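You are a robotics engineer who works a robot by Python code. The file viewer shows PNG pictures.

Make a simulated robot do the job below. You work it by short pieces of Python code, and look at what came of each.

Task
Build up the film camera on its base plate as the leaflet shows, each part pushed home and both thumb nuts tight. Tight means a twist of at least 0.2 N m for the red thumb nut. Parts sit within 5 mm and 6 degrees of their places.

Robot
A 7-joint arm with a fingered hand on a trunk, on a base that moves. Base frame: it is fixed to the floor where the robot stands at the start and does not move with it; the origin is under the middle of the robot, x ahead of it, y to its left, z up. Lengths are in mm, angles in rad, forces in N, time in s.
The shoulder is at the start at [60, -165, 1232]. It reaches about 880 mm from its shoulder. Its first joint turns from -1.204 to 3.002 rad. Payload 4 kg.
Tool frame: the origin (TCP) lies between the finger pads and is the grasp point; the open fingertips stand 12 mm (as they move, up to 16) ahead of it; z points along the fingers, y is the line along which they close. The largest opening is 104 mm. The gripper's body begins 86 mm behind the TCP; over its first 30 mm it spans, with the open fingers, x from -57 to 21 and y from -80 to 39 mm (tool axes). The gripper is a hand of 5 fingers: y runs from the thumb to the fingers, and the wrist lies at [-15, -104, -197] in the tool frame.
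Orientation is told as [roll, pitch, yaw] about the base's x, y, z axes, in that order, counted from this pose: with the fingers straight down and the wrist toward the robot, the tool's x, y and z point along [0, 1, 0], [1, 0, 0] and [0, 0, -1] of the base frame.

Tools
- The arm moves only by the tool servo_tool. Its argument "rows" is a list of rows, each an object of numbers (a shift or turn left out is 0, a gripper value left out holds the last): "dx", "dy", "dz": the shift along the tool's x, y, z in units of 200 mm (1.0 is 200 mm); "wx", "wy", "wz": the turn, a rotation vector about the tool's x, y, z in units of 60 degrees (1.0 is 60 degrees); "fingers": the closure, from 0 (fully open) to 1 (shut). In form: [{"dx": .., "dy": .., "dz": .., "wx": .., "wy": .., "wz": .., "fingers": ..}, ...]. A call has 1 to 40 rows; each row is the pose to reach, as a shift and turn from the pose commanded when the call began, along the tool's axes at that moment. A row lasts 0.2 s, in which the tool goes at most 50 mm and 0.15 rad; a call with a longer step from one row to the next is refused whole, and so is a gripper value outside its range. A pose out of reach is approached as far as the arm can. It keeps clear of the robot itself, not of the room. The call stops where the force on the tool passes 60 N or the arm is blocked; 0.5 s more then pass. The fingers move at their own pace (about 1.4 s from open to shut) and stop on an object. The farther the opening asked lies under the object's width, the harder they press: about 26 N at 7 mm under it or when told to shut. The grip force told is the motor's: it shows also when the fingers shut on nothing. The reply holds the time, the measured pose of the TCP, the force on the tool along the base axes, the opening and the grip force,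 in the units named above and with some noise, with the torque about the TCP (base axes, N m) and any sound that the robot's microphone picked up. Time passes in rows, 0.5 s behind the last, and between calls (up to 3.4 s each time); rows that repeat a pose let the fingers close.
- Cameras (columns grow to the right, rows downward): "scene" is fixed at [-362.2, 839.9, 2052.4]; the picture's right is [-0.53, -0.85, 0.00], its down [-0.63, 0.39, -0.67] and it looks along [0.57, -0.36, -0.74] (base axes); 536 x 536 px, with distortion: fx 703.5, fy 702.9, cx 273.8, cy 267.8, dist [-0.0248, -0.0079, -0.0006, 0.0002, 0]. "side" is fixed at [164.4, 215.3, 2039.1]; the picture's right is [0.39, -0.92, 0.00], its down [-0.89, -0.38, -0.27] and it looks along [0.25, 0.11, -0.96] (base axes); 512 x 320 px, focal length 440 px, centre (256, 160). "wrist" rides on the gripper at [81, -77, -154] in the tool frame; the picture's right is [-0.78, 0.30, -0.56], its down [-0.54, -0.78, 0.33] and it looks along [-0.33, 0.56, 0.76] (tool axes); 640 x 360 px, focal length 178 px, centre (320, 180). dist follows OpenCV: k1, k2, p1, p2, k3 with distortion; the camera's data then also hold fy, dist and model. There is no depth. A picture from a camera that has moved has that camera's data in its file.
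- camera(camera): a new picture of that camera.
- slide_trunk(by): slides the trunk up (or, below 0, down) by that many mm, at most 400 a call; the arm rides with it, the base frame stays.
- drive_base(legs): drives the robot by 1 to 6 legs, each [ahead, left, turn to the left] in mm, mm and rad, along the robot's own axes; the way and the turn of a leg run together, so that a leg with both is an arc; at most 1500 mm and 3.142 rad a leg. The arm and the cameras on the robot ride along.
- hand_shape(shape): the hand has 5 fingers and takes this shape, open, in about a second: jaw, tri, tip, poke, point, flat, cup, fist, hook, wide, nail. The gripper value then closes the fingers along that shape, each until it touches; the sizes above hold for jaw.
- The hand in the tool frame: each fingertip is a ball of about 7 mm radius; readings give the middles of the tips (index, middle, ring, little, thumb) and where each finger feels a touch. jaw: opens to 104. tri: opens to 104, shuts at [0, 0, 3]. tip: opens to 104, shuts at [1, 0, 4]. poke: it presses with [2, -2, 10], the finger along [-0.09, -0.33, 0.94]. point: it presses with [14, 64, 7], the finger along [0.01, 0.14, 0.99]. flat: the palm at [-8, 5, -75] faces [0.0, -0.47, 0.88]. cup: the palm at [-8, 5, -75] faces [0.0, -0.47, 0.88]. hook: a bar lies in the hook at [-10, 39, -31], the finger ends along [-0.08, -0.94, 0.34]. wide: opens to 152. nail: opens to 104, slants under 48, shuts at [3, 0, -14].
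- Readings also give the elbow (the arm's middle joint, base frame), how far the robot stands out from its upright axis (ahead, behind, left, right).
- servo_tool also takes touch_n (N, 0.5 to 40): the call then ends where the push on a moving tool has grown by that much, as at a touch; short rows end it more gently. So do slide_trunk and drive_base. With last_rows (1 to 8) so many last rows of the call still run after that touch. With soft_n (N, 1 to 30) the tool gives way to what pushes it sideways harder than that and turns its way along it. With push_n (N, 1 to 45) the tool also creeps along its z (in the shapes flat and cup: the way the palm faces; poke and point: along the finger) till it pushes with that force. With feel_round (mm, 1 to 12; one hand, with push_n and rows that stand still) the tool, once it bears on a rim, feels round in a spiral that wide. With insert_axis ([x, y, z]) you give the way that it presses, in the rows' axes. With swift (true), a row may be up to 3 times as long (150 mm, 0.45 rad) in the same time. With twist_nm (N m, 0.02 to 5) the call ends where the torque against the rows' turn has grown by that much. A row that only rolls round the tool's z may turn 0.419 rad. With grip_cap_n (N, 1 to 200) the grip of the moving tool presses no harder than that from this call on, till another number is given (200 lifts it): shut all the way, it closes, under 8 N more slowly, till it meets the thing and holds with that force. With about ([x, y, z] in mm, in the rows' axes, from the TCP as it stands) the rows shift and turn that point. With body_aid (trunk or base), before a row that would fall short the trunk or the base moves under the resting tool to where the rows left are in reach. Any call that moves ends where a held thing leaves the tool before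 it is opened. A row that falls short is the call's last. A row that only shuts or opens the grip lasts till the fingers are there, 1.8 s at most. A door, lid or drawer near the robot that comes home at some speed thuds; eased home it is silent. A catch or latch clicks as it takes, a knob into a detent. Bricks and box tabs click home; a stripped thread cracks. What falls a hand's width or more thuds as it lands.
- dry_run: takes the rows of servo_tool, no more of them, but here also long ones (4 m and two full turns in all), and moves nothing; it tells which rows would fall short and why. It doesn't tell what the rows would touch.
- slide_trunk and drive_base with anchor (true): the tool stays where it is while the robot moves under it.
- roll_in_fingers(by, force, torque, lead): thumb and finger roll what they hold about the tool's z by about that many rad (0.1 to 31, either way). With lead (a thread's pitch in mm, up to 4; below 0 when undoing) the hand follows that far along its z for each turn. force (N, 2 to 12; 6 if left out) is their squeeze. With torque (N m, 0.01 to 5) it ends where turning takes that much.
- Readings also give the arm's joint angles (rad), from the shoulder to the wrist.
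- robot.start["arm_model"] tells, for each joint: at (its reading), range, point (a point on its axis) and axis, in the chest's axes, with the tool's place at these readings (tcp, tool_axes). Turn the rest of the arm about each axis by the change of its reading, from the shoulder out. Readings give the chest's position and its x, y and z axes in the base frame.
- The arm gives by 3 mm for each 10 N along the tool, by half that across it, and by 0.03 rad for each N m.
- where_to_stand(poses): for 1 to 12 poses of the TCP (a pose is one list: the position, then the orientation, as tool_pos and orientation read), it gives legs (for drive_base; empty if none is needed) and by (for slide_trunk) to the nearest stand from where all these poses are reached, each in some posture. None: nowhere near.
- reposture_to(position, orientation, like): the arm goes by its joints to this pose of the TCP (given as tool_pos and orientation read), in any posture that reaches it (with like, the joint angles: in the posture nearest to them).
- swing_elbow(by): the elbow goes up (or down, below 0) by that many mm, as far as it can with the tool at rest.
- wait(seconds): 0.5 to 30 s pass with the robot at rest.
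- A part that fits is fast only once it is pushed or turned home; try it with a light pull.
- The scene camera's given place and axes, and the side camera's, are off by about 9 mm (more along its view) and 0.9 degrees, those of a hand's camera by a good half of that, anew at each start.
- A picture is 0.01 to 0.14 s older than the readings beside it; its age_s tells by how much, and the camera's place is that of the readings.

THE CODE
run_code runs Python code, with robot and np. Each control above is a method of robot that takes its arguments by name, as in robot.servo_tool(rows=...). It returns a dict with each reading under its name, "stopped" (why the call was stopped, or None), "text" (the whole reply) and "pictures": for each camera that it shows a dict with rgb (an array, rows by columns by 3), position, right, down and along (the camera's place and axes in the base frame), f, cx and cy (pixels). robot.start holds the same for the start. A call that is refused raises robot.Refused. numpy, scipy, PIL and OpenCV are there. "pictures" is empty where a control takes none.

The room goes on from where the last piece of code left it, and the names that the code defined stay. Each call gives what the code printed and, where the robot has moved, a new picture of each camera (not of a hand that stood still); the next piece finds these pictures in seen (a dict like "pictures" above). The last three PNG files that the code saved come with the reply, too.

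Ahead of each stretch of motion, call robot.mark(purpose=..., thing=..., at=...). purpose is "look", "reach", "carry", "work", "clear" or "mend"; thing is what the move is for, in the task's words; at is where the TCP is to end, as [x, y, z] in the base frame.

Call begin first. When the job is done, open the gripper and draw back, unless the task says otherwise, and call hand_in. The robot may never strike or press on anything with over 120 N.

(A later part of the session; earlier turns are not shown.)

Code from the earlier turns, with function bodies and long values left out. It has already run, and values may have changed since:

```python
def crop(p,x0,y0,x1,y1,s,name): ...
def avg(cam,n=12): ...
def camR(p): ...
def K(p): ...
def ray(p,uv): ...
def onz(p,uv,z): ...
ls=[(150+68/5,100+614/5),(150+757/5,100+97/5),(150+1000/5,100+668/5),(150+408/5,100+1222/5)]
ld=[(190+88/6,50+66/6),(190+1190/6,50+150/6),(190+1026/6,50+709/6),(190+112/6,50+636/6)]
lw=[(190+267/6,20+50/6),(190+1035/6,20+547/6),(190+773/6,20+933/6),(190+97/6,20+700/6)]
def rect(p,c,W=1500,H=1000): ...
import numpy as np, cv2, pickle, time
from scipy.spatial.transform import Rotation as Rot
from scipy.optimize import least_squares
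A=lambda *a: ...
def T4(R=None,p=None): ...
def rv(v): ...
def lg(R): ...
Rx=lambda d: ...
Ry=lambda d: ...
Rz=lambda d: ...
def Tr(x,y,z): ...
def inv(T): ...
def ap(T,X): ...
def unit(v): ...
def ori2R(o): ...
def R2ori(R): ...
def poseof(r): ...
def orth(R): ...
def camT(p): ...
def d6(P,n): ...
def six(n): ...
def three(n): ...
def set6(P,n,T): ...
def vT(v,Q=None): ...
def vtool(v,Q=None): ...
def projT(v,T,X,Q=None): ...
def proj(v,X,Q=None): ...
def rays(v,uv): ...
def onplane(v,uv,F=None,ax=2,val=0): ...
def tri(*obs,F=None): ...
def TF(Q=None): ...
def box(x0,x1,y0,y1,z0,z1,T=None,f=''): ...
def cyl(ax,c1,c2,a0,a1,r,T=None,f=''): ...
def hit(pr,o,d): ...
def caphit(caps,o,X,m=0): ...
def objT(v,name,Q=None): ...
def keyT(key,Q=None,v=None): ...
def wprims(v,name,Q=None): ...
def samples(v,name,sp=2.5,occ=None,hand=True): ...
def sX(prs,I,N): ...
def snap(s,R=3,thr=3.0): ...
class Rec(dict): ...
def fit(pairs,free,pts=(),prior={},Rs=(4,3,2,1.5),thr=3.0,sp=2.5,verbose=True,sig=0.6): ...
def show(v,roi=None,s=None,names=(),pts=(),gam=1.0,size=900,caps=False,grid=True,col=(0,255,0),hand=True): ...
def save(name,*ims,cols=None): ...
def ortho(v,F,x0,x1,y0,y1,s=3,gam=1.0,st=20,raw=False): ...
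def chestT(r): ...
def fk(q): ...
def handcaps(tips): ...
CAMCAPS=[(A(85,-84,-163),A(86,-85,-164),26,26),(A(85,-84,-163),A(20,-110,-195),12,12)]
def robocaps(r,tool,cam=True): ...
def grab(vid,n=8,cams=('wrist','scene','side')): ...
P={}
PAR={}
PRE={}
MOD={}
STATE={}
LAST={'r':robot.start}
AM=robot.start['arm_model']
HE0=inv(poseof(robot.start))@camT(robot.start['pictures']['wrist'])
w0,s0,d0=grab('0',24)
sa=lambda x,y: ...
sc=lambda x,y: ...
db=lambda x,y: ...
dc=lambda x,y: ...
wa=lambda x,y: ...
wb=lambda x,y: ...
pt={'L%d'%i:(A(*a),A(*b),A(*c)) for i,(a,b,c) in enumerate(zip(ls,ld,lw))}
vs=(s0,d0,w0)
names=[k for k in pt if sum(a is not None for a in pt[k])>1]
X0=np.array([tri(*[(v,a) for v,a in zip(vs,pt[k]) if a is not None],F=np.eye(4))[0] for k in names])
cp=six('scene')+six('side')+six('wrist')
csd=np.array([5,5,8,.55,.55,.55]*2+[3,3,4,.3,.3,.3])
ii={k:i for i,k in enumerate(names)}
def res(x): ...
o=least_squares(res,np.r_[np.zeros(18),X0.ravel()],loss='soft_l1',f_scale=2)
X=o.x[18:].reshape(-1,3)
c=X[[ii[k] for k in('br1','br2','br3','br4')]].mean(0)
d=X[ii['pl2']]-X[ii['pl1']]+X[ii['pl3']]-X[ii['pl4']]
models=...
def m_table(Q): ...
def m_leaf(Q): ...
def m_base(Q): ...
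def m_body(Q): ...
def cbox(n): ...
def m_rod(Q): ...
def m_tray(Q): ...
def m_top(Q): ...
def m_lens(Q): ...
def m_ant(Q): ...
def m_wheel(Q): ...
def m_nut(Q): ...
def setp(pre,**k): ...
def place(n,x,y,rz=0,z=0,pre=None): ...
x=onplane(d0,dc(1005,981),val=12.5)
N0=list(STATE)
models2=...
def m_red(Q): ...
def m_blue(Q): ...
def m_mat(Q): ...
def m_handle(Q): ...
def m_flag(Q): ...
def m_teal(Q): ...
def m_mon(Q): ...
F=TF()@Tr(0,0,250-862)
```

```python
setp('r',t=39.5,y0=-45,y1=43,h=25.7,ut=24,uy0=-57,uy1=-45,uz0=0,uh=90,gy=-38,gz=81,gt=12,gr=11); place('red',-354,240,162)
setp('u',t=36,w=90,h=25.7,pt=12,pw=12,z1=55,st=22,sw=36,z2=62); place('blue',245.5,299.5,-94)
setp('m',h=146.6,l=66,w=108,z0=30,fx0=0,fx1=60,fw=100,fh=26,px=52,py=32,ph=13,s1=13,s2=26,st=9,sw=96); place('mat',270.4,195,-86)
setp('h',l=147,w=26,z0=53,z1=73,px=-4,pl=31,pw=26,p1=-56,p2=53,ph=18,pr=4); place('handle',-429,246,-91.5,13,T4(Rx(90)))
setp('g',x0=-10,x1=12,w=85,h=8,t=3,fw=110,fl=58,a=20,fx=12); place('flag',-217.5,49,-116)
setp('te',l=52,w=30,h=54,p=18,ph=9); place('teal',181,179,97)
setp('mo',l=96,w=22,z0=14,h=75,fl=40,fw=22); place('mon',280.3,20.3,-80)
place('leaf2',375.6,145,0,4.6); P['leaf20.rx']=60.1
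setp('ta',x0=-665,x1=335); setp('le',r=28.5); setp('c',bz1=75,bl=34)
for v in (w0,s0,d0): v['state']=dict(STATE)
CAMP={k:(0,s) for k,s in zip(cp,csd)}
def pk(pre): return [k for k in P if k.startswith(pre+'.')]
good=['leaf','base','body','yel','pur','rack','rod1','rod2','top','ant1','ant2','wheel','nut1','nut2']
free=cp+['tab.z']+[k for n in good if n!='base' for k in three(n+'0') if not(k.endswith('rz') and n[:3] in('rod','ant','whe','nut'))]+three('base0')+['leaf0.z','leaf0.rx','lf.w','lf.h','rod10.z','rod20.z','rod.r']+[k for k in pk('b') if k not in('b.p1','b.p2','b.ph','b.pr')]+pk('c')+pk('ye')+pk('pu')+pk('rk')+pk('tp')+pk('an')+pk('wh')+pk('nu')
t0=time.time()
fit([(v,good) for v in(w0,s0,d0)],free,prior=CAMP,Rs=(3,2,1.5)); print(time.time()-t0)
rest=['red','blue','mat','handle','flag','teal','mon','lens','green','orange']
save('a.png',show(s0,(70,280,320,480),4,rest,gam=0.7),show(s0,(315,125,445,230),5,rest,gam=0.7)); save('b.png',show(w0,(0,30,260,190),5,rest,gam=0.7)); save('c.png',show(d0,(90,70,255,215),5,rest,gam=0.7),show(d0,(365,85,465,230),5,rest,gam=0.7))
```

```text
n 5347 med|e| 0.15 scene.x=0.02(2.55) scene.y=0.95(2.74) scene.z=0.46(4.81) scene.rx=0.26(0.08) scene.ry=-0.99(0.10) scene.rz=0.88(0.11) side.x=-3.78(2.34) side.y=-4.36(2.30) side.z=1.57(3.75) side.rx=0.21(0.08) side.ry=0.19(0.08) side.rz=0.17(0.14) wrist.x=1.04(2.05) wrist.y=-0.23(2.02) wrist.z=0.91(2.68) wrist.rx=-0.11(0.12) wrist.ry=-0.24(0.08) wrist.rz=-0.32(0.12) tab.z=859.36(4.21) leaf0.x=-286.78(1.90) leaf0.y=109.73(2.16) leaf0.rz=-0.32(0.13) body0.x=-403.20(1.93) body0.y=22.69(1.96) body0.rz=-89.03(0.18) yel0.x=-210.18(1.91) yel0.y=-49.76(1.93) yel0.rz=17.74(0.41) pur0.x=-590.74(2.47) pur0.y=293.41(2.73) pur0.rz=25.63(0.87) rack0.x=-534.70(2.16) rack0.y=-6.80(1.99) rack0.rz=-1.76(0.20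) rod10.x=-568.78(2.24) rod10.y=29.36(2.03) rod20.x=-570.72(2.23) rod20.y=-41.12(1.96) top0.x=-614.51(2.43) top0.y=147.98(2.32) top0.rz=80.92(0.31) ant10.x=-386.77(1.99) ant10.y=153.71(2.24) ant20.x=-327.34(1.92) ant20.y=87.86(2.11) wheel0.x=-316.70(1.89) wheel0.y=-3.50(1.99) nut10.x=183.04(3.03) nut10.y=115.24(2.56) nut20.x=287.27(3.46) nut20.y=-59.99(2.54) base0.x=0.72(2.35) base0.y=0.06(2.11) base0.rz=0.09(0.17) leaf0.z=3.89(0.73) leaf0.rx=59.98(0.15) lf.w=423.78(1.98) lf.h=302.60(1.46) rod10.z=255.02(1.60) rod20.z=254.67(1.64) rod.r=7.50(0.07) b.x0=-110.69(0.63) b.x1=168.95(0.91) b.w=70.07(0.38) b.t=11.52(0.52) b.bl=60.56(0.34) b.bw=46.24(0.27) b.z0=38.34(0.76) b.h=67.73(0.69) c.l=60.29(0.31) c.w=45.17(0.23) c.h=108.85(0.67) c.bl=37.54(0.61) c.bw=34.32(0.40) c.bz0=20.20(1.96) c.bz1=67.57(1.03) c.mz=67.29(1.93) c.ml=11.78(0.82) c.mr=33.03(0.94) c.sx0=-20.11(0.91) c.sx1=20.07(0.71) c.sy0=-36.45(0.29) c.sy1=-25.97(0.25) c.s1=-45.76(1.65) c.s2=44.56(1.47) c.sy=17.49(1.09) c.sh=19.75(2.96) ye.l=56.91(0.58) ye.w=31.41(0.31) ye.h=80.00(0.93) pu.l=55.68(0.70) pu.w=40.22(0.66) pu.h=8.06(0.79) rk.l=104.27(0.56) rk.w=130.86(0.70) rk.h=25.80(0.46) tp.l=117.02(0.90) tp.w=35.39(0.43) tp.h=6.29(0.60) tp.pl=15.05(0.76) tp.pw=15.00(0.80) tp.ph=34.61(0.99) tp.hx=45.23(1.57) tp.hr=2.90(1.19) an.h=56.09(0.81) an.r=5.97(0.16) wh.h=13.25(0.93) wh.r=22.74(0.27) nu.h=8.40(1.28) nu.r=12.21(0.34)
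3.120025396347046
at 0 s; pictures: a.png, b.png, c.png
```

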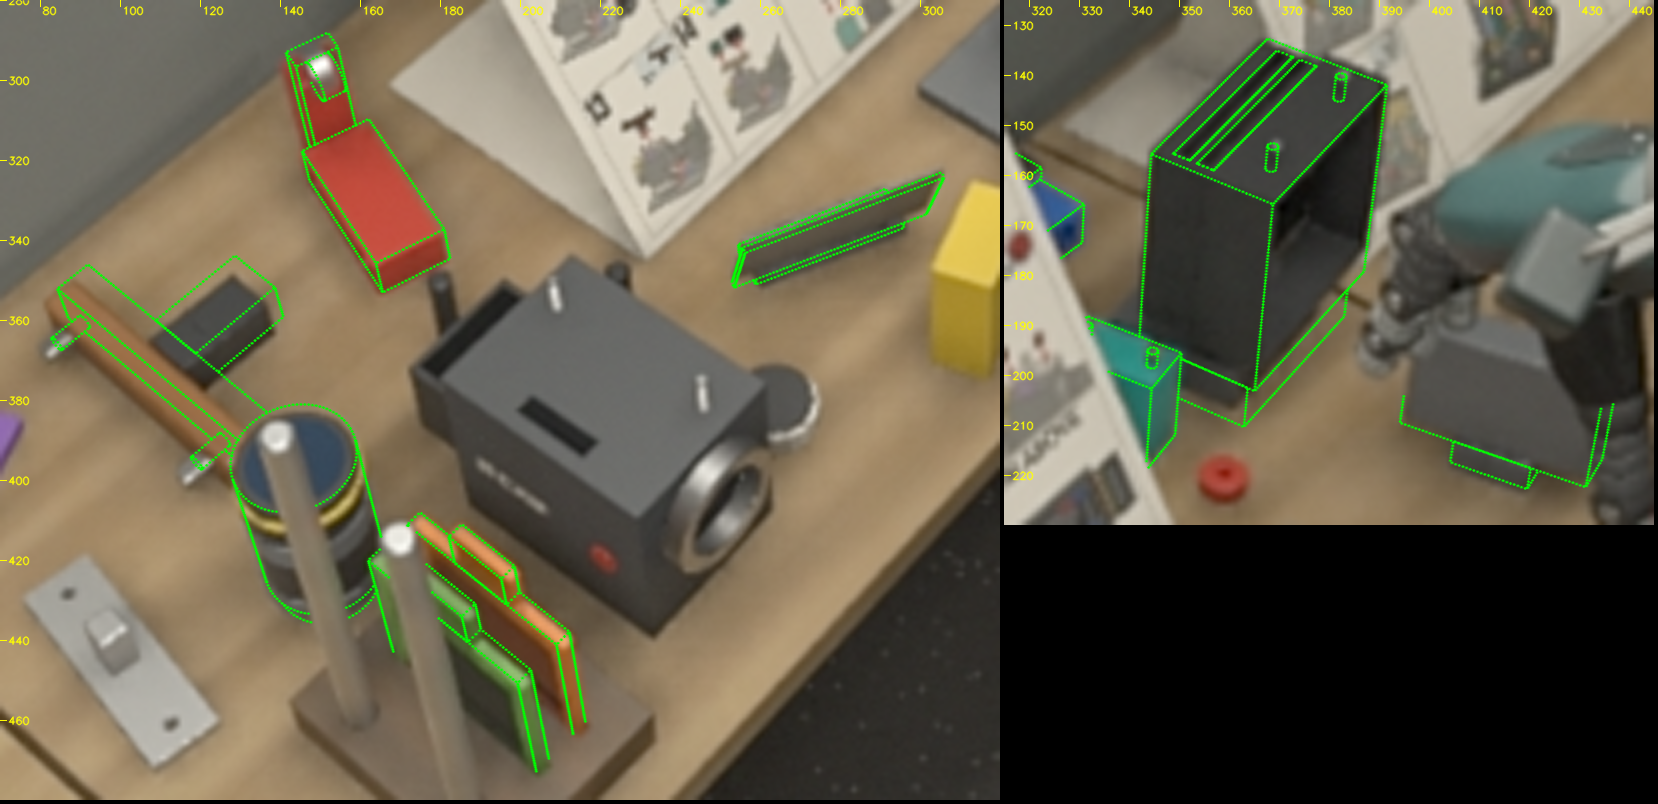

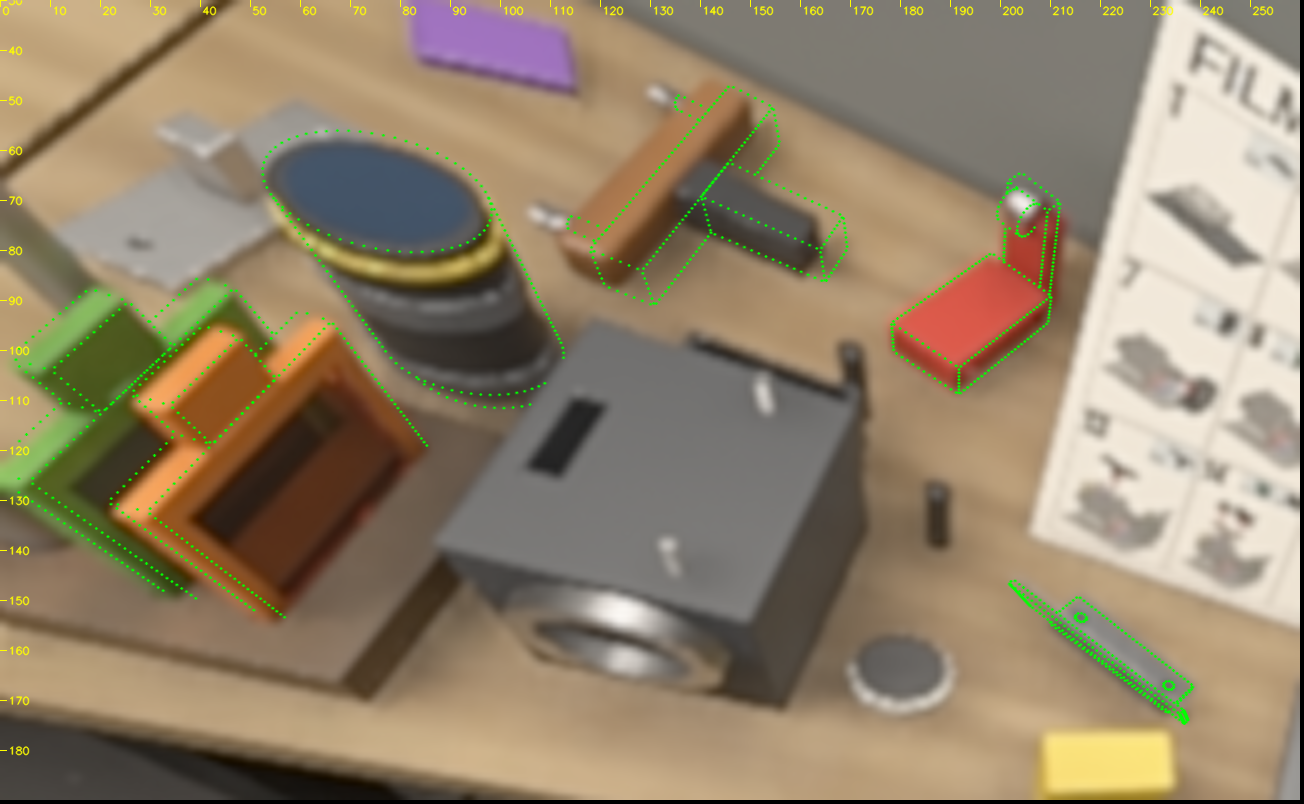

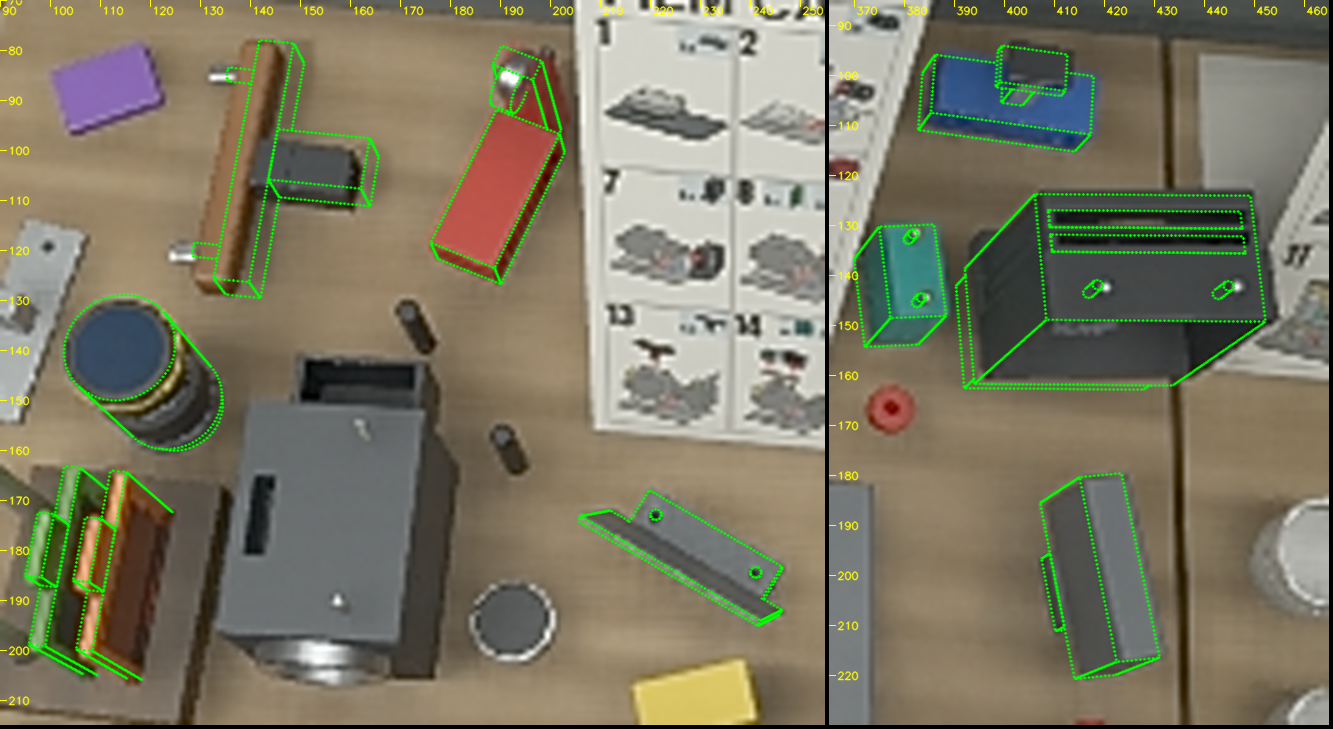

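```python
lib2=r'''
from scipy.ndimage import gaussian_filter1d
from scipy.spatial.transform import Slerp
QL=np.array(AM['range'])
def W(R,p): return TF()@T4(R,p)
def tb(T): return inv(TF())@T
def axes(x=None,y=None,z=None):
    if z is None: x=unit(x); z=unit(np.cross(x,y)); y=np.cross(z,x)
    elif x is None: z=unit(z); x=unit(np.cross(y,z)); y=np.cross(z,x)
    else: z=unit(z); y=unit(np.cross(z,x)); x=np.cross(y,z)
    return np.array([x,y,z]).T
DN=axes(y=(0,1,0),z=(0,0,-1))
def down(yaw=0,pitch=0,roll=0): return Rz(yaw)@DN@Rx(-pitch)@Ry(roll)
def ik(Tw,q0,C,it=40,pull=0.0,qn=None):
    Tt=inv(C)@Tw; q=np.array(q0,float)
    for i in range(it):
        T,p,a=fk(q); e=np.r_[(Tt[:3,3]-T[:3,3])/200,lg(Tt[:3,:3]@T[:3,:3].T)]
        J=np.vstack([np.cross(a,T[:3,3]-p).T/200,a.T]); m=np.minimum(q-QL[:,0],QL[:,1]-q)
        w=np.clip(m/0.15,0.15,1); Jw=J*w; Jp=Jw.T@np.linalg.inv(Jw@Jw.T+1e-3*np.eye(6)); dq=w*(Jp@e)
        g=np.where(m<0.35,np.sign(QL.mean(1)-q)*(0.35-m),0)*0.5; dq+=(np.eye(7)-np.linalg.pinv(J)@J)@g
        q=np.clip(q+dq*min(1,0.3/max(np.abs(dq).max(),1e-9)),QL[:,0],QL[:,1])
        if np.abs(e).max()<2e-3 and np.abs(dq).max()<0.01: break
    return q,np.abs(e).max()
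def chest_at(u,v,hd,z=1231.5):
    p=ap(TF(),[u,v,0]); return T4(Rz(hd+P['tab.rz']),(p[0],p[1],z))
def stand_now():
    C=tb(chestT(LAST['r'])); return C[0,3],C[1,3],np.degrees(np.arctan2(C[1,0],C[0,0])),chestT(LAST['r'])[2,3]
def path(wps,vmax=42,wmax=0.135,blend=0.9,ease=(1.5,2.0)):
    "wps: list of (T,fingers); first is the start. returns list of (T,f)"
    Ts=[w[0] for w in wps]; fs=[w[1] for w in wps]
    L=[max(np.linalg.norm(b[:3,3]-a[:3,3])/(w[2] if len(w)>2 else vmax),np.linalg.norm(lg(inv(a)@b))/wmax,1e-3) for a,b,w in zip(Ts,Ts[1:],wps[1:])]
    S=np.r_[0,np.cumsum(L)]; n=max(int(S[-1]*20),20); s=np.linspace(0,S[-1],n)
    p=np.array([np.interp(s,S,[T[i,3] for T in Ts]) for i in range(3)]).T; f=np.interp(s,S,fs)
    q=Slerp(S,Rot.from_matrix([T[:3,:3] for T in Ts]))(s).as_quat()
    for i in range(1,n):
        if q[i]@q[i-1]<0: q[i]*=-1
    X=np.c_[p,q,f]
    if blend and len(wps)>2:
        k=min(int(4*blend*n/S[-1]),n-1); Xp=np.vstack([2*X[0]-X[k:0:-1],X,2*X[-1]-X[-2:-k-2:-1]]); X=gaussian_filter1d(Xp,min(blend*n/S[-1],k/4),axis=0)[k:k+n]
    N=max(1,int(np.ceil(S[-1]+sum(ease)/2))); t=(np.arange(N*20)+.5)/20
    vel=np.minimum(1,np.minimum(t/max(ease[0],1e-3),(N-t)/max(ease[1],1e-3))); c=np.cumsum(vel); c=(c/c[-1]*S[-1])[19::20]
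    Y=np.array([np.interp(c,s,X[:,j]) for j in range(8)]).T
    return [(T4(Rot.from_quat(y[3:7]).as_matrix(),y[:3]),float(np.clip(y[7],0,1))) for y in Y]
def torows(ps,T0):
    rows=[]
    for T,f in ps:
        D=inv(T0)@T; w=lg(D)/np.radians(60); r=dict(dx=D[0,3]/200,dy=D[1,3]/200,dz=D[2,3]/200,wx=w[0],wy=w[1],wz=w[2])
        if f is not None: r['fingers']=f
        rows.append({k:float(a) for k,a in r.items()})
    return rows
def sdf(pr,X):
    k,T,h,f=pr; x=(X-T[:3,3])@T[:3,:3]
    d=np.abs(x)-h if k=='box' else np.c_[np.hypot(x[:,0],x[:,1])-h[0],np.abs(x[:,2])-h[2]]
    return np.linalg.norm(np.maximum(d,0),axis=1)+np.minimum(d.max(1),0)
TIPS={'jaw':(np.array([[6,59,3],[-11,59,4],[-28,60,0],[-43,57,-19],[0,-60,2]],float),np.array([[6,7,4],[-11,7,4],[-27,8,0],[-42,10,-12],[0,-8,3]],float))}
def tipsat(f,shape=None):
    a,b=TIPS.get(shape or LAST['r']['shape'],TIPS['jaw']); return a+(b-a)*f
def spheres(caps,tags):
    C=[];R=[];G=[]
    for (a,b,ra,rb),g in zip(caps,tags):
        n=max(2,int(np.linalg.norm(b-a)/(0.6*min(ra,rb)))+1); s=np.linspace(0,1,n); C.append(a+(b-a)*s[:,None]); R.append(ra+(rb-ra)*s); G+=[g]*n
    return np.vstack(C),np.concatenate(R),np.array(G)
HTAG=['wrist','palm','palm','palm','idx','idx','mid','mid','ring','ring','lit','lit','thumb','thumb','cam','strut']
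def surf(prs,sp=8):
    out=[]
    for k,T,h,f in prs:
        if 'h' in f or h.min()<0.1: continue
        if k=='box':
            g=np.stack(np.meshgrid(*[np.linspace(-1,1,max(2,int(2*a/sp)+1)) for a in h]),-1).reshape(-1,3); g=g[np.abs(g).max(1)>0.999]
        else:
            th=np.linspace(0,2*np.pi,max(8,int(6.3*h[0]/sp)),endpoint=False); z=np.linspace(-1,1,max(2,int(2*h[2]/sp)+1)); g=np.array([[np.cos(t),np.sin(t),a] for t in th for a in z]+[[0,0,1],[0,0,-1]])
        out.append(ap(T,g*h))
    return np.vstack(out)
def obstacles(state,skip=()):
    return [(n,p) for n in state if n in MOD and n not in skip and PAR.get(state[n])!='tool' for p in wprims(state,n) if 'h' not in p[3] and p[2].min()>0.1]+[('wall',box(-2000,2000,375,500,-900,900,TF())),('next',box(345,1500,-265,360,-30,0,TF())),('cups',box(365,560,-110,110,0,60,TF())),('left',box(-1600,-668,-160,360,-30,0,TF())),('can',cyl('z',-745,-45,0,125,36,TF()))]
def clear(ps,held=None,G=None,skip=(),state=None,C=None,q0=None,shape=None,lim=25,arm=True,out=True):
    "least clearances along the poses; held: name, G: its pose in the tool"
    state=STATE if state is None else state; ob=obstacles(state,tuple(skip)+((held,) if held else ())); best={}
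    C=chestT(LAST['r']) if C is None else C; q=np.array(LAST['r']['joint angles']) if q0 is None else q0; qs=[]; errs=[]
    if held:
        if G is None: G=d6(P,state[held])@PRE.get(state[held],np.eye(4))
        Hp=ap(G,surf(MOD[held](P)))
    for i,(T,f) in enumerate(ps):
        X,R,Gs=spheres(handcaps(tipsat(LAST.get('f',0) if f is None else f,shape) if not(held and LAST.get('usetips')) else LAST['r']['fingertips'])+CAMCAPS,HTAG); X=ap(T,X)
        if arm:
            q,e=ik(T,q,C,it=60 if i==0 else 15); qs.append(q); errs.append(e); p=ap(C,fk(q)[1]); x,r,g=spheres([(p[1],p[3],65,60),(p[3],p[5],55,48)],['uparm','forearm']); X=np.vstack([X,x]); R=np.r_[R,r]; Gs=np.r_[Gs,g]
        if held: X=np.vstack([X,ap(T,Hp)]); R=np.r_[R,np.zeros(len(Hp))]; Gs=np.r_[Gs,['HELD']*len(Hp)]
        for n,pr in ob:
            d=sdf(pr,X)-R
            for m,tag in ((Gs!='HELD',''),(Gs=='HELD','*')):
                if m.any():
                    j=np.where(m,d,1e9).argmin()
                    if d[j]<best.get(n+tag,(lim,))[0]: best[n+tag]=(d[j],Gs[j],i)
    clear.best=best; clear.qs=np.array(qs); clear.errs=np.array(errs)
    if out:
        s='clear(%d): '%len(ps)+', '.join('%s %.0f(%s@%d)'%(n,*b) for n,b in sorted(best.items(),key=lambda a:a[1][0]))
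        if arm: qs=np.array(qs); mg=np.minimum(qs-QL[:,0],QL[:,1]-qs); s+=' | ik err %.3f, margins %s, qend %s'%(max(errs),mg.min(0),qs[-1])
        print(s)
    return best
def here():
    return LAST['T']
def note(r,quiet=False):
    LAST['r']=r; pw=r['pictures'].get('wrist') if r.get('pictures') else None
    if pw is None: pw=robot.camera(camera='wrist')['pictures']['wrist']
    LAST['T']=camT(pw)@inv(HE0); LAST.setdefault('he',[]).append(inv(poseof(r))@camT(pw))
    if not quiet:
        T=tb(LAST['T']); ft=TF()[:3,:3].T; known=('stopped','text','t','tool_pos','orientation','force','ft_torque','opening','grasp_force','shape','fingertips','joint angles','elbow','trunk travel left (down, up)','robot x, y, heading','stands out','chest position','chest axes','pictures')
        print('t %.1f stop:%s | tcp %s F %s M %s open %.1f grip %.1f'%(r['t'],r['stopped'],np.round(T[:3,3],1),np.round(ft@r['force'],1),ft@r['ft_torque'],r['opening'],r['grasp_force']),{k:a for k,a in r.items() if k not in known})
    return r
def run(ps,base=None,quiet=False,**kw):
    T0=here() if base is None else base; rows=torows(ps,T0)
    r=robot.servo_tool(rows=rows,**kw); fs=[f for T,f in ps if f is not None]
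    if fs: LAST['f']=fs[-1]
    LAST['cmd']=ps[-1][0]; return note(r,quiet)
def dry(ps):
    r=robot.dry_run(rows=torows(ps,here())); print('dry:',r.get('would fall short')); return r
def plan(*wps,**kw):
    f=LAST.get('f',0); L=[(here(),f)]
    for w in wps:
        w=w if isinstance(w,tuple) else (w,None); f=f if w[1] is None else w[1]; L.append((w[0],f)+tuple(w[2:]))
    return path(L,**kw)
def mark(p,thing,T): robot.mark(purpose=p,thing=thing,at=[round(float(a),1) for a in (T[:3,3] if np.ndim(T)==2 else T)])
def sh(T,x=0,y=0,z=0):
    T=T.copy(); T[:3,3]+=TF()[:3,:3]@A(x,y,z); return T
def leg(u,v,hd):
    "one leg to a stand in the table frame (an arc if it turns)"
    u0,v0,h0,_=stand_now(); d=Rz(-h0)[:2,:2]@A(u-u0,v-v0); th=np.radians(hd-h0)
    if abs(th)>1e-3 and LAST.get('arc',True): d=np.linalg.solve(np.array([[np.sin(th),-(1-np.cos(th))],[1-np.cos(th),np.sin(th)]])/th,d)
    return [float(d[0]),float(d[1]),float(th)]
def dump():
    pickle.dump(dict(P=P,PAR=PAR,PRE=PRE,STATE=STATE,HE0=HE0),open('state.pkl','wb'))
'''
open('lib2.py','w').write(lib2); exec(lib2)
P['handle0.x']=-437; P['m.fx1']=45; P['m.ph']=16; P['m.px']=52.5
print(stand_now())
def rodpick(n,yaw,z=158):
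    return W(Rz(yaw)@axes(x=(0,0,-1),z=(0,1,0)),(P[n+'0.x'],P[n+'0.y'],z))
for st in [(-200,-430,72),(-260,-400,72),(-260,-400,90),(-330,-400,72),(-330,-420,55)]:
  for yaw in(0,15):
    C=chest_at(*st); Tp=rodpick('rod2',yaw); T0=C@inv(chestT(LAST['r']))@here()
    ps=path([(T0,0),(Tp@Tr(0,0,-80),.6),(Tp,.6),(sh(Tp,z=60),.8),(W(DN,(-250,-150,330)),.8),(W(DN,(260,-30,120)),.8),(W(DN,(140,-30,55)),.8)])
    print(st,yaw,end=' '); clear(ps,C=C,skip=['rod2'])
```

```text
(np.float64(26.82251355392726), np.float64(-452.17594987978197), np.float64(71.6598104043879), np.float64(1231.5))
(-200, -430, 72) 0 clear(55):  | ik err 1.566, margins [0.   0.   0.81 0.   0.89 0.   1.02], qend [ 0.26 -0.06  0.31  2.1   0.24 -1.79 -0.52]
(-200, -430, 72) 15 clear(57):  | ik err 1.113, margins [0.01 0.   0.74 0.   0.9  0.   1.02], qend [ 0.26 -0.07  0.31  2.1   0.24 -1.79 -0.53]
(-260, -400, 72) 0 clear(55):  | ik err 1.541, margins [0.   0.   0.19 0.   0.89 0.   0.69], qend [ 1.93 -0.29  2.38  2.06 -0.92 -1.16 -2.32]
(-260, -400, 72) 15 clear(57):  | ik err 1.191, margins [0.   0.   0.19 0.   0.9  0.   0.69], qend [ 1.93 -0.29  2.38  2.06 -0.92 -1.16 -2.32]
(-260, -400, 90) 0 clear(53):  | ik err 1.038, margins [0.02 0.   0.49 0.   0.17 0.   0.72], qend [ 1.68 -0.06  2.07  2.16 -0.84 -1.49 -2.28]
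(-260, -400, 90) 15 clear(56): yel 18(uparm@23) | ik err 1.010, margins [0.08 0.   0.5  0.   0.14 0.   0.73], qend [ 1.68 -0.06  2.07  2.16 -0.84 -1.49 -2.28]
(-330, -400, 72) 0 clear(55):  | ik err 1.263, margins [0.   0.   0.33 0.   0.27 0.   0.77], qend [ 1.83 -0.16  2.24  1.88 -1.02 -1.23 -2.23]
(-330, -400, 72) 15 clear(57):  | ik err 1.157, margins [0.   0.   0.33 0.   0.26 0.   0.77], qend [ 1.83 -0.16  2.24  1.88 -1.02 -1.23 -2.23]
(-330, -420, 55) 0 clear(56):  | ik err 1.662, margins [0.   0.   0.5  0.   0.84 0.   1.02], qend [ 0.55 -0.1   0.31  1.66  0.24 -1.73 -0.79]
(-330, -420, 55) 15 clear(59):  | ik err 1.348, margins [0.   0.   0.56 0.   0.84 0.   1.01], qend [ 0.55 -0.1   0.3   1.66  0.24 -1.73 -0.78]
at 0 s; pictures: none, as the robot has not moved
```

```python
lib3=r'''
def sols(Tw,C,n=40,seed=0):
    rg=np.random.default_rng(seed); out=[]
    for i in range(n):
        q,e=ik(Tw,QL[:,0]+rg.random(7)*(QL[:,1]-QL[:,0]),C,it=60)
        if e<5e-3 and all(np.abs(q-a).max()>0.35 for a in out): out.append(q)
    return sorted(out,key=lambda q:-np.minimum(q-QL[:,0],QL[:,1]-q).min())
def psols(Tw,C,n=30,k=6):
    for q in sols(Tw,C,n)[:k]: print('   ',q,'elbow',ap(inv(TF())@C,fk(q)[1][3]).round())
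def dryat(ps,C):
    "dry run as if the chest stood at C"
    D=chestT(LAST['r'])@inv(C); r=robot.dry_run(rows=torows([(D@T,f) for T,f in ps],here())); return r.get('would fall short')
'''
open('lib3.py','w').write(lib3); exec(lib3)
C=chest_at(-260,-400,72)
for nm,T in [('pick0',rodpick('rod2',0)),('pick20',rodpick('rod2',20)),('pick-20',rodpick('rod2',-20)),('pickA',W(axes(x=(0,0,1),z=(0,1,0)),(-570,-41,190))),('ins',W(DN,(200,-30,55))),('mid',W(DN,(-250,0,150)))]:
    print(nm); psols(T,C)
    print('  ',dryat([(T,0)],C))
print(robot.where_to_stand(poses=[list(T[:3,3])+list(R2ori(T)) for T in (rodpick('rod2',0),rodpick('rod1',0),W(DN,(260,-30,55)))])['text'])
```

```text
pick0
    [ 0.51 -0.32 -1.78  1.73 -0.81 -1.07 -0.35] elbow [-157. -214.   93.]
    [-0.31 -0.34 -1.3   1.73 -0.86 -0.41 -1.17] elbow [-239. -441.   72.]
   row 1 (row 1: the arm would meet the robot's body; short by 280.0 mm and 1.972 rad; no clear posture reaches the last pose from here; it does with the base 71.0 mm ahead and 71.0 to the left; it does with the tool turned by [-0.052, 0.175, 0.192] rad about the base axes; with body_aid the robot looks for a place from which the rows are in reach)
pick20
    [ 0.41 -0.14 -1.55  1.85 -0.41 -0.57 -0.8 ] elbow [-108. -247.   66.]
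    [ 0.93 -0.22 -1.88  1.85 -0.6  -0.85 -0.06] elbow [ -92. -121.  170.]
    [-0.11 -0.24 -1.21  1.85  0.2  -0.5  -1.93] elbow [-189. -392.   48.]
    [-0.39 -0.37 -1.06  1.85 -2.68  0.6   0.65] elbow [-250. -455.   80.]
   row 1 (row 1: the arm would meet the robot's body; short by 279.0 mm and 2.182 rad; another posture of the arm reaches the last pose; with body_aid the robot looks for a place from which the rows are in reach)
pick-20
   row 1 (row 1: the arm would meet the robot's body; short by 284.0 mm and 1.815 rad; no clear posture reaches the last pose from here; it does with the base 0.0 mm ahead and 100.0 to the left; it does with the tool turned by [0.0, 0.0, 0.524] rad about the base axes; with body_aid the robot looks for a place from which the rows are in reach)
pickA
   row 1 (row 1: the arm would meet the robot's body; short by 235.0 mm and 1.518 rad; no clear posture reaches the last pose from here; it does with the base 212.0 mm ahead and 212.0 to the left; with body_aid the robot looks for a place from which the rows are in reach)
ins
    [ 0.48  1.37 -0.73  1.91  1.19 -0.78  0.22] elbow [ 245. -449.  307.]
    [ 1.13  1.43 -1.46  1.91  1.22 -0.66  0.29] elbow [ 252. -439.  345.]
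    [ 0.12  0.7   0.17  1.91  0.88 -1.42 -0.19] elbow [ 140. -416.  118.]
    [-0.77  2.15  0.04  1.91 -2.3   0.12 -2.05] elbow [ 230. -346.  492.]
    [ 0.25  0.31  0.42  1.91 -2.54  1.71  2.64] elbow [  50. -336.   65.]
    [-0.87  1.91  0.32  1.91  1.23 -0.35  0.52] elbow [ 250. -396.  435.]
   row 1 (row 1: joint 4 at its end (1 is at the shoulder); short by 435.0 mm and 0.192 rad; another posture of the arm reaches the last pose; with body_aid the robot looks for a place from which the rows are in reach)
mid
    [ 2.37 -0.09 -2.27  2.23  1.06 -0.78  2.23] elbow [ -52. -150.  606.]
    [ 2.16  0.07 -2.12  2.23 -2.09  1.02 -1.09] elbow [  11. -123.  552.]
    [ 1.34  0.26 -1.47  2.23  0.76 -1.73  1.51] elbow [  82. -108.  299.]
    [ 1.34  0.26 -1.47  2.23 -2.38  1.73 -1.63] elbow [  82. -108.  298.]
   None
legs: [[-75.0, 300.0, 0.0]]
by: 0.0
at 0 s; pictures: scene, wrist, side
```

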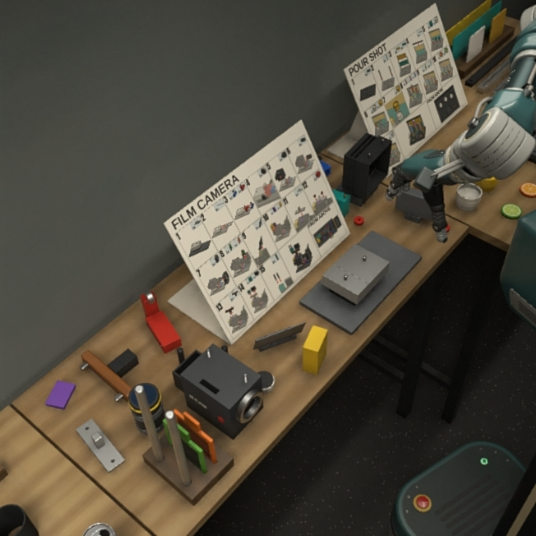

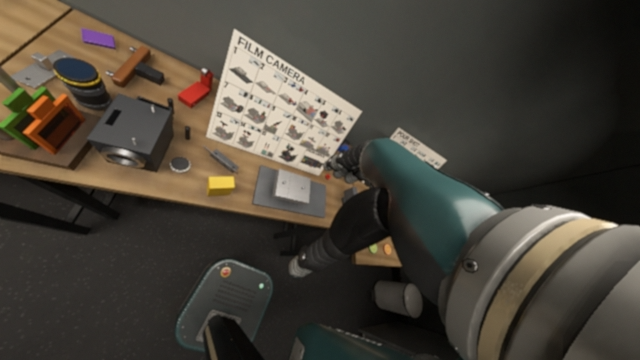

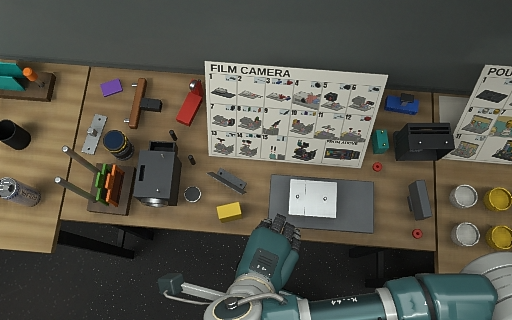

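```python
def short(s):
    if s is None: return 'OK'
    import re
    m=re.search(r'\(row (\d+): (.*?); short by (.*?) mm and (.*?) rad',s); return '%s:%s %s/%s'%(m.group(1),m.group(2)[:22],m.group(3),m.group(4)) if m else s[:80]
t0=time.time()
for st in [(-330,-450,90),(-330,-450,110),(-400,-450,100),(-300,-480,120),(-400,-500,115),(-250,-480,115)]:
  C=chest_at(*st); out=[]
  for n,yaw in[('rod2',0),('rod2',20),('rod1',20)]:
    Tp=rodpick(n,yaw)
    ps=[(T,0) for T in [W(down(20),(-300,-60,330)),Tp@Tr(0,0,-80),Tp,sh(Tp,z=60),W(DN,(-200,-130,330)),W(DN,(260,-30,120)),W(DN,(140,-30,55))]]
    out.append(short(dryat(ps,C)))
  print(st,out)
print(time.time()-t0)
```

```text
(-330, -450, 90) ['2:the arm would meet the 119.0/0.698', '2:joint 4 at its end (1  242.0/1.676', '2:joint 4 at its end (1  216.0/1.536']
(-330, -450, 110) ['1:the arm would meet the 215.0/0.0', '1:the arm would meet the 215.0/0.0', '1:the arm would meet the 215.0/0.0']
(-400, -450, 100) ['1:the arm would meet the 233.0/0.087', '1:the arm would meet the 233.0/0.087', '1:the arm would meet the 233.0/0.087']
(-300, -480, 120) ['1:the arm would meet the 295.0/0.105', '1:the arm would meet the 295.0/0.105', '1:the arm would meet the 295.0/0.105']
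(-400, -500, 115) ['1:the arm would meet the 426.0/0.07', '1:the arm would meet the 426.0/0.07', '1:the arm would meet the 426.0/0.07']
(-250, -480, 115) ['5:joint 4 at its end (1  177.0/0.925', '2:joint 4 at its end (1  235.0/1.641', '5:joint 4 at its end (1  231.0/1.274']
30.82463550567627
at 0 s; pictures: scene, wrist, side
```

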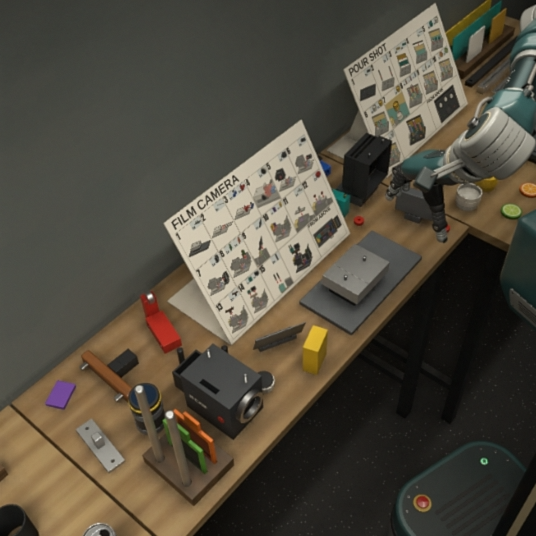

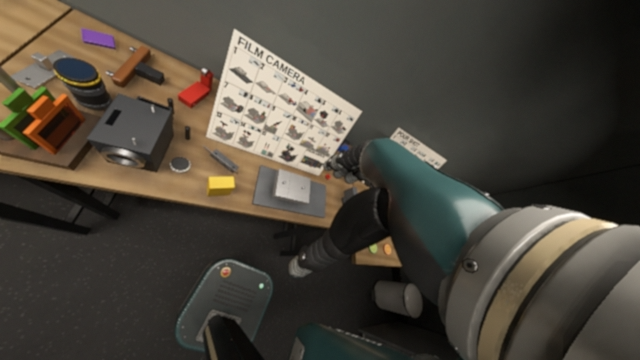

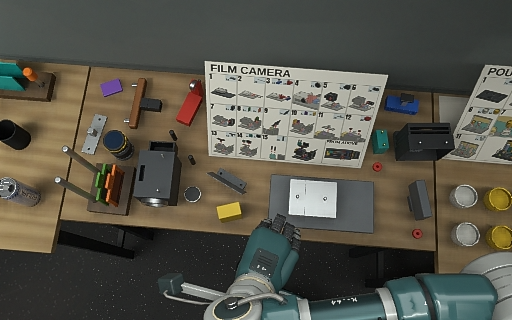

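```python
T,p,a=fk(np.zeros(7)); print(T); print(np.c_[p,a]); print(np.round(T[:3,:3],4))
```

```text
[[  -0.      0.8    -0.6    24.09]
 [   1.      0.     -0.   -150.05]
 [   0.     -0.6    -0.8  -880.39]
 [   0.      0.      0.      1.  ]]
[[  58.4   -95.1     0.      0.     -1.     -0.  ]
 [  58.4  -165.1    -0.01   -1.      0.     -0.  ]
 [  58.44 -165.14 -102.01    0.      0.     -1.  ]
 [  78.75 -165.09 -339.96    0.     -1.     -0.  ]
 [  58.82 -165.15 -442.42    0.      0.     -1.  ]
 [  59.04 -165.09 -659.96    0.     -1.     -0.  ]
 [  59.16 -165.05 -714.94    0.      0.     -1.  ]]
[[-0.   0.8 -0.6]
 [ 1.   0.  -0. ]
 [ 0.  -0.6 -0.8]]
at 0 s; pictures: none, as the robot has not moved
```

```python
lib4=r'''
SH=A(58.4,-165.1,0); EE=A(20.3,0,-340); FF=A(-19.8,0,-320); TZ=fk(np.zeros(7))[0]; WT=ap(inv(TZ),[59.0,-165.1,-660]); PSI=np.radians(np.arange(-180,180,6.))
CHB=box(-130,115,-125,125,-1000,70)
def wrap(a): return (a+np.pi)%(2*np.pi)-np.pi
def aik(Tw,C,sg=-1):
    "all swivels: q, margin (rad; body and table clearance folded in), elbow in the table frame"
    Tt=inv(C)@Tw; w=ap(Tt,WT)-SH; L=np.linalg.norm(w); le,lf=np.linalg.norm(EE),np.linalg.norm(FF)
    c=(L*L-le*le-lf*lf)/(2*le*lf); q4=np.arccos(np.clip(c,-1,1))+np.arctan2(EE[0],-EE[2])-np.arctan2(FF[0],-FF[2])
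    R4=rv([0,-q4,0]); w3=unit(EE+R4@FF); wh=w/L; y=unit(np.cross(wh,[0,0,-1.])); B=np.c_[wh,y,np.cross(wh,y)]; B3=np.c_[w3,[0,1,0],np.cross(w3,[0,1,0])]
    R3=Rot.from_rotvec(PSI[:,None]*wh).as_matrix()@(B@B3.T)
    e=-Rot.from_matrix(R3).as_euler('YXZ'); e2=np.c_[e[:,0]+np.pi,np.pi-e[:,1],e[:,2]+np.pi]
    def fix(e): e=wrap(e); e[:,0]=wrap(e[:,0]-0.9)+0.9; return e
    e,e2=fix(e),fix(e2); mg=lambda e:np.minimum(e-QL[:3,0],QL[:3,1]-e).min(1); e=np.where((mg(e2)>mg(e))[:,None],e2,e)
    Rw=np.transpose(R3@R4,(0,2,1))@(Tt[:3,:3]@TZ[:3,:3].T); g=-Rot.from_matrix(Rw).as_euler('ZYZ')
    if sg>0: g=wrap(np.c_[g[:,0]+np.pi,-g[:,1],g[:,2]+np.pi])
    q=np.c_[e,np.full(len(e),q4),g]; m=np.minimum(q-QL[:,0],QL[:,1]-q); m[:,3]=min(QL[3,1]-q4,(660-L)/120); m=m.min(1)
    el=SH+R3@EE; wr=SH+w
    cb=np.min([sdf(CHB,el*(1-s)+wr*s) for s in(0,.33,.66,1)],0)-60; cu=sdf(CHB,el*.6+SH*.4)-45; m=np.minimum(m,np.minimum(cb,cu*2)/100)
    hb=sdf(CHB,ap(Tt,np.array([[85,-84,-163],[0,0,0.]]))).min()-40; m=np.minimum(m,hb/100)
    et=ap(inv(TF())@C,el); m=np.minimum(m,np.maximum(et[:,2]-190,-170-et[:,1])/100)
    return q,m,et
def pmargin(Ts,C,sg=-1,q0=None):
    "best worst-case margin along poses, swivel changing slowly"
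    best=None; tr=[]
    for T in Ts:
        q,m,et=aik(T,C,sg)
        if best is None: best=m if q0 is None else np.where(np.abs(q-q0).max(1)<=np.abs(q-q0).max(1).min()+0.15,m,-9); bp=None
        else:
            ok=np.abs(q[:,None]-qp[None]).max(2)<0.7; cand=np.where(ok,best[None],-9); bp=cand.argmax(1); best=np.minimum(m,cand.max(1))
        qp=q; tr.append((q,m,et,bp))
    j=best.argmax(); sc=best[j]; out=[]
    for q,m,et,bp in tr[::-1]:
        out.append((q[j],m[j],et[j])); j=bp[j] if bp is not None else j
    pmargin.tr=out[::-1]; return sc
def search(Ts,us,vs,hs,zs=(1231.5,),k=6,sg=-1):
    R=sorted([(pmargin(Ts,chest_at(u,v,h,z),sg),u,v,h,z) for u in us for v in vs for h in hs for z in zs],reverse=True)
    print(' | '.join('%.2f u%d v%d h%d z%d'%r for r in R[:k])); return R
def dense(*Ts,st=70,w=0.25): return [T for T,f in path([(T,0) for T in Ts],vmax=st,wmax=w,blend=0,ease=(0,0))]
'''
open('lib4.py','w').write(lib4); exec(lib4)
import warnings; warnings.filterwarnings('ignore')
q,m,et=aik(here(),chestT(LAST['r'])); j=np.abs(q-LAST['r']['joint angles']).max(1).argmin(); print(q[j],m[j],m.max(),q[m.argmax()])
t0=time.time()
for yaw in (0,20):
    Tp=rodpick('rod2',yaw); Tq=rodpick('rod1',yaw)
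    Ts=dense(Tp@Tr(0,0,-70),Tq,sh(Tq,z=60),W(DN,(-200,-20,330)),W(DN,(260,-30,120)),W(DN,(140,-30,55)),st=110,w=0.35)
    R=search(Ts,range(-450,-149,75),(-450,-520,-590),(75,90,105,120),(1231.5,1380))
print(time.time()-t0)
```

```text
[ 2.5  -0.22 -1.23  1.73  1.9  -1.78  2.04] 0.17665480772391412 0.23488822368942985 [ 2.73 -0.17 -1.4   1.73  2.09 -1.56  1.94]
0.47 u-225 v-590 h105 z1231 | 0.42 u-300 v-590 h90 z1231 | 0.41 u-375 v-590 h90 z1231 | 0.41 u-300 v-590 h105 z1231 | 0.39 u-375 v-520 h75 z1231 | 0.39 u-300 v-590 h105 z1380
0.50 u-300 v-590 h90 z1231 | 0.48 u-300 v-590 h90 z1380 | 0.47 u-225 v-590 h105 z1231 | 0.42 u-225 v-590 h105 z1380 | 0.40 u-375 v-590 h90 z1231 | 0.36 u-225 v-590 h90 z1231
6.8546836376190186
at 0 s; pictures: none, as the robot has not moved
```

```python
for st in [(-290,-560,90),(-260,-560,98)]:
  C=chest_at(*st); out=[]
  for n,yaw in[('rod2',15),('rod1',15)]:
    Tp=rodpick(n,yaw)
    ps=[(T,0) for T in [Tp@Tr(0,0,-80),Tp,sh(Tp,z=60),W(DN,(-200,-20,330)),W(DN,(260,-30,120)),W(DN,(140,-30,55))]]
    out.append(short(dryat(ps,C)))
  print(st,out)
save('a.png',ortho(w0,TF()@Tr(0,0,-860),-1000,600,-1100,200,0.5,0.6,200))
```

```text
(-290, -560, 90) ['OK', 'OK']
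(-260, -560, 98) ['OK', 'OK']
at 0 s; pictures: scene, wrist, side, a.png
```

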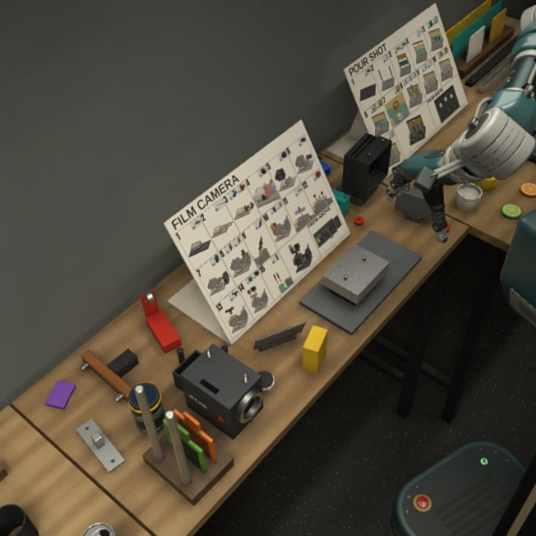

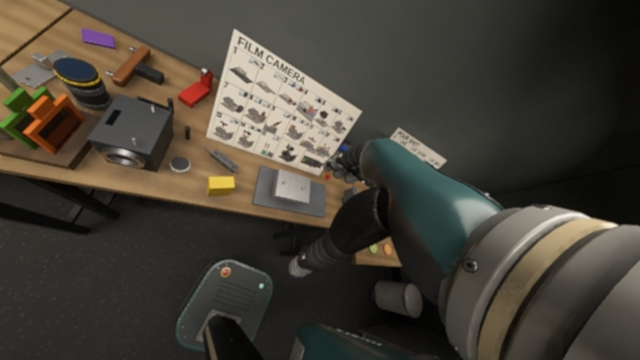

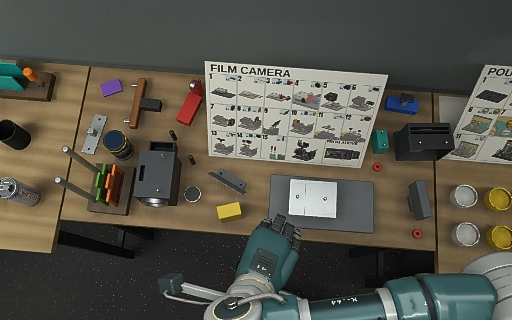

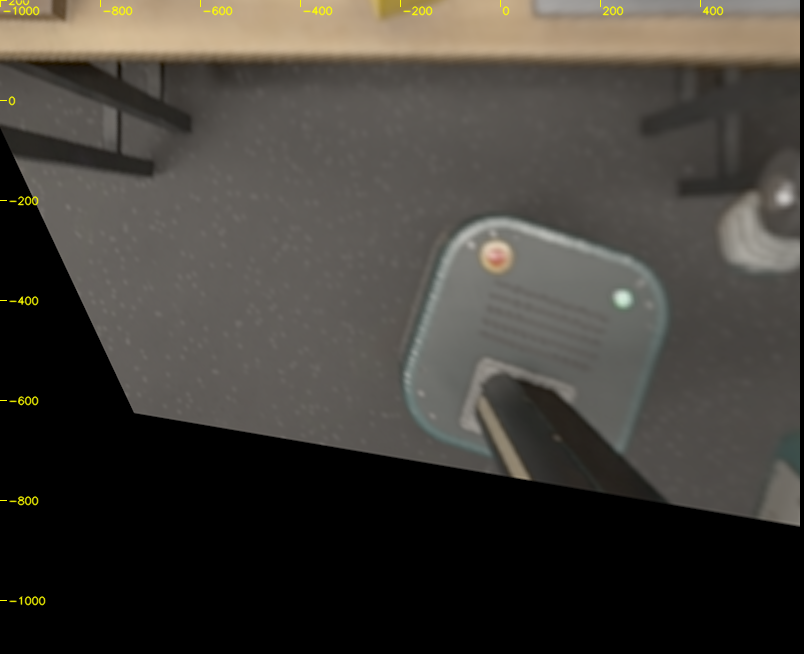

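```python
LAST['f']=0
C=chest_at(-280,-555,92); mark('reach','rod',C@inv(chestT(LAST['r']))@here())
L=leg(-280,-555,92); print(L)
r=note(robot.drive_base(legs=[L])); print(r['text']); print(stand_now())
w1,s1,d1=grab('1',16)
save('a.png',show(w1,(0,0,460,300),3,N0,gam=0.7))
```

```text
[-146.14994212354165, 290.61954920601806, 0.35500327892332517]
t 2.7 stop:None | tcp [-520.1 -353.   425.9] F [-0.4 -0.2 -0.7] M [ 0.01 -0.   -0.02] open 103.7 grip 0.0 {}
t: 2.7
tool_pos: [-75.4, 550.8, 1285.6]
orientation: [-0.001, 0.002, 0.354]
force: [-0.3, 0.3, -0.7]
ft_torque: [0.0, -0.01, -0.02]
opening: 103.7
grasp_force: 0.0
shape: jaw
fingertips: [[5.9, 57.9, 2.8], [-10.7, 58.6, 4.2], [-27.9, 58.9, -0.1], [-43.8, 57.3, -19.4], [0.2, -59.0, 2.1]]
joint angles: [2.466, -0.239, -1.204, 1.731, 1.869, -1.822, 2.054]
elbow: [72.8, 288.5, 1490.3]
trunk travel left (down, up): [-727.0, 183.0]
robot x, y, heading: [-190.9, 258.4, 0.355]
stands out: [340.0, 240.0, 266.0, 240.0]
chest position: [-192.2, 262.5, 1231.7]
chest axes: [[0.9383, 0.3459, -0.001], [-0.3459, 0.9383, -0.0005], [0.0008, 0.0008, 1.0]]
(np.float64(-283.4499190074344), np.float64(-554.2299923889117), np.float64(91.89597709346437), np.float64(1231.7))
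at 3 s; pictures: scene, wrist, side, a.png
```

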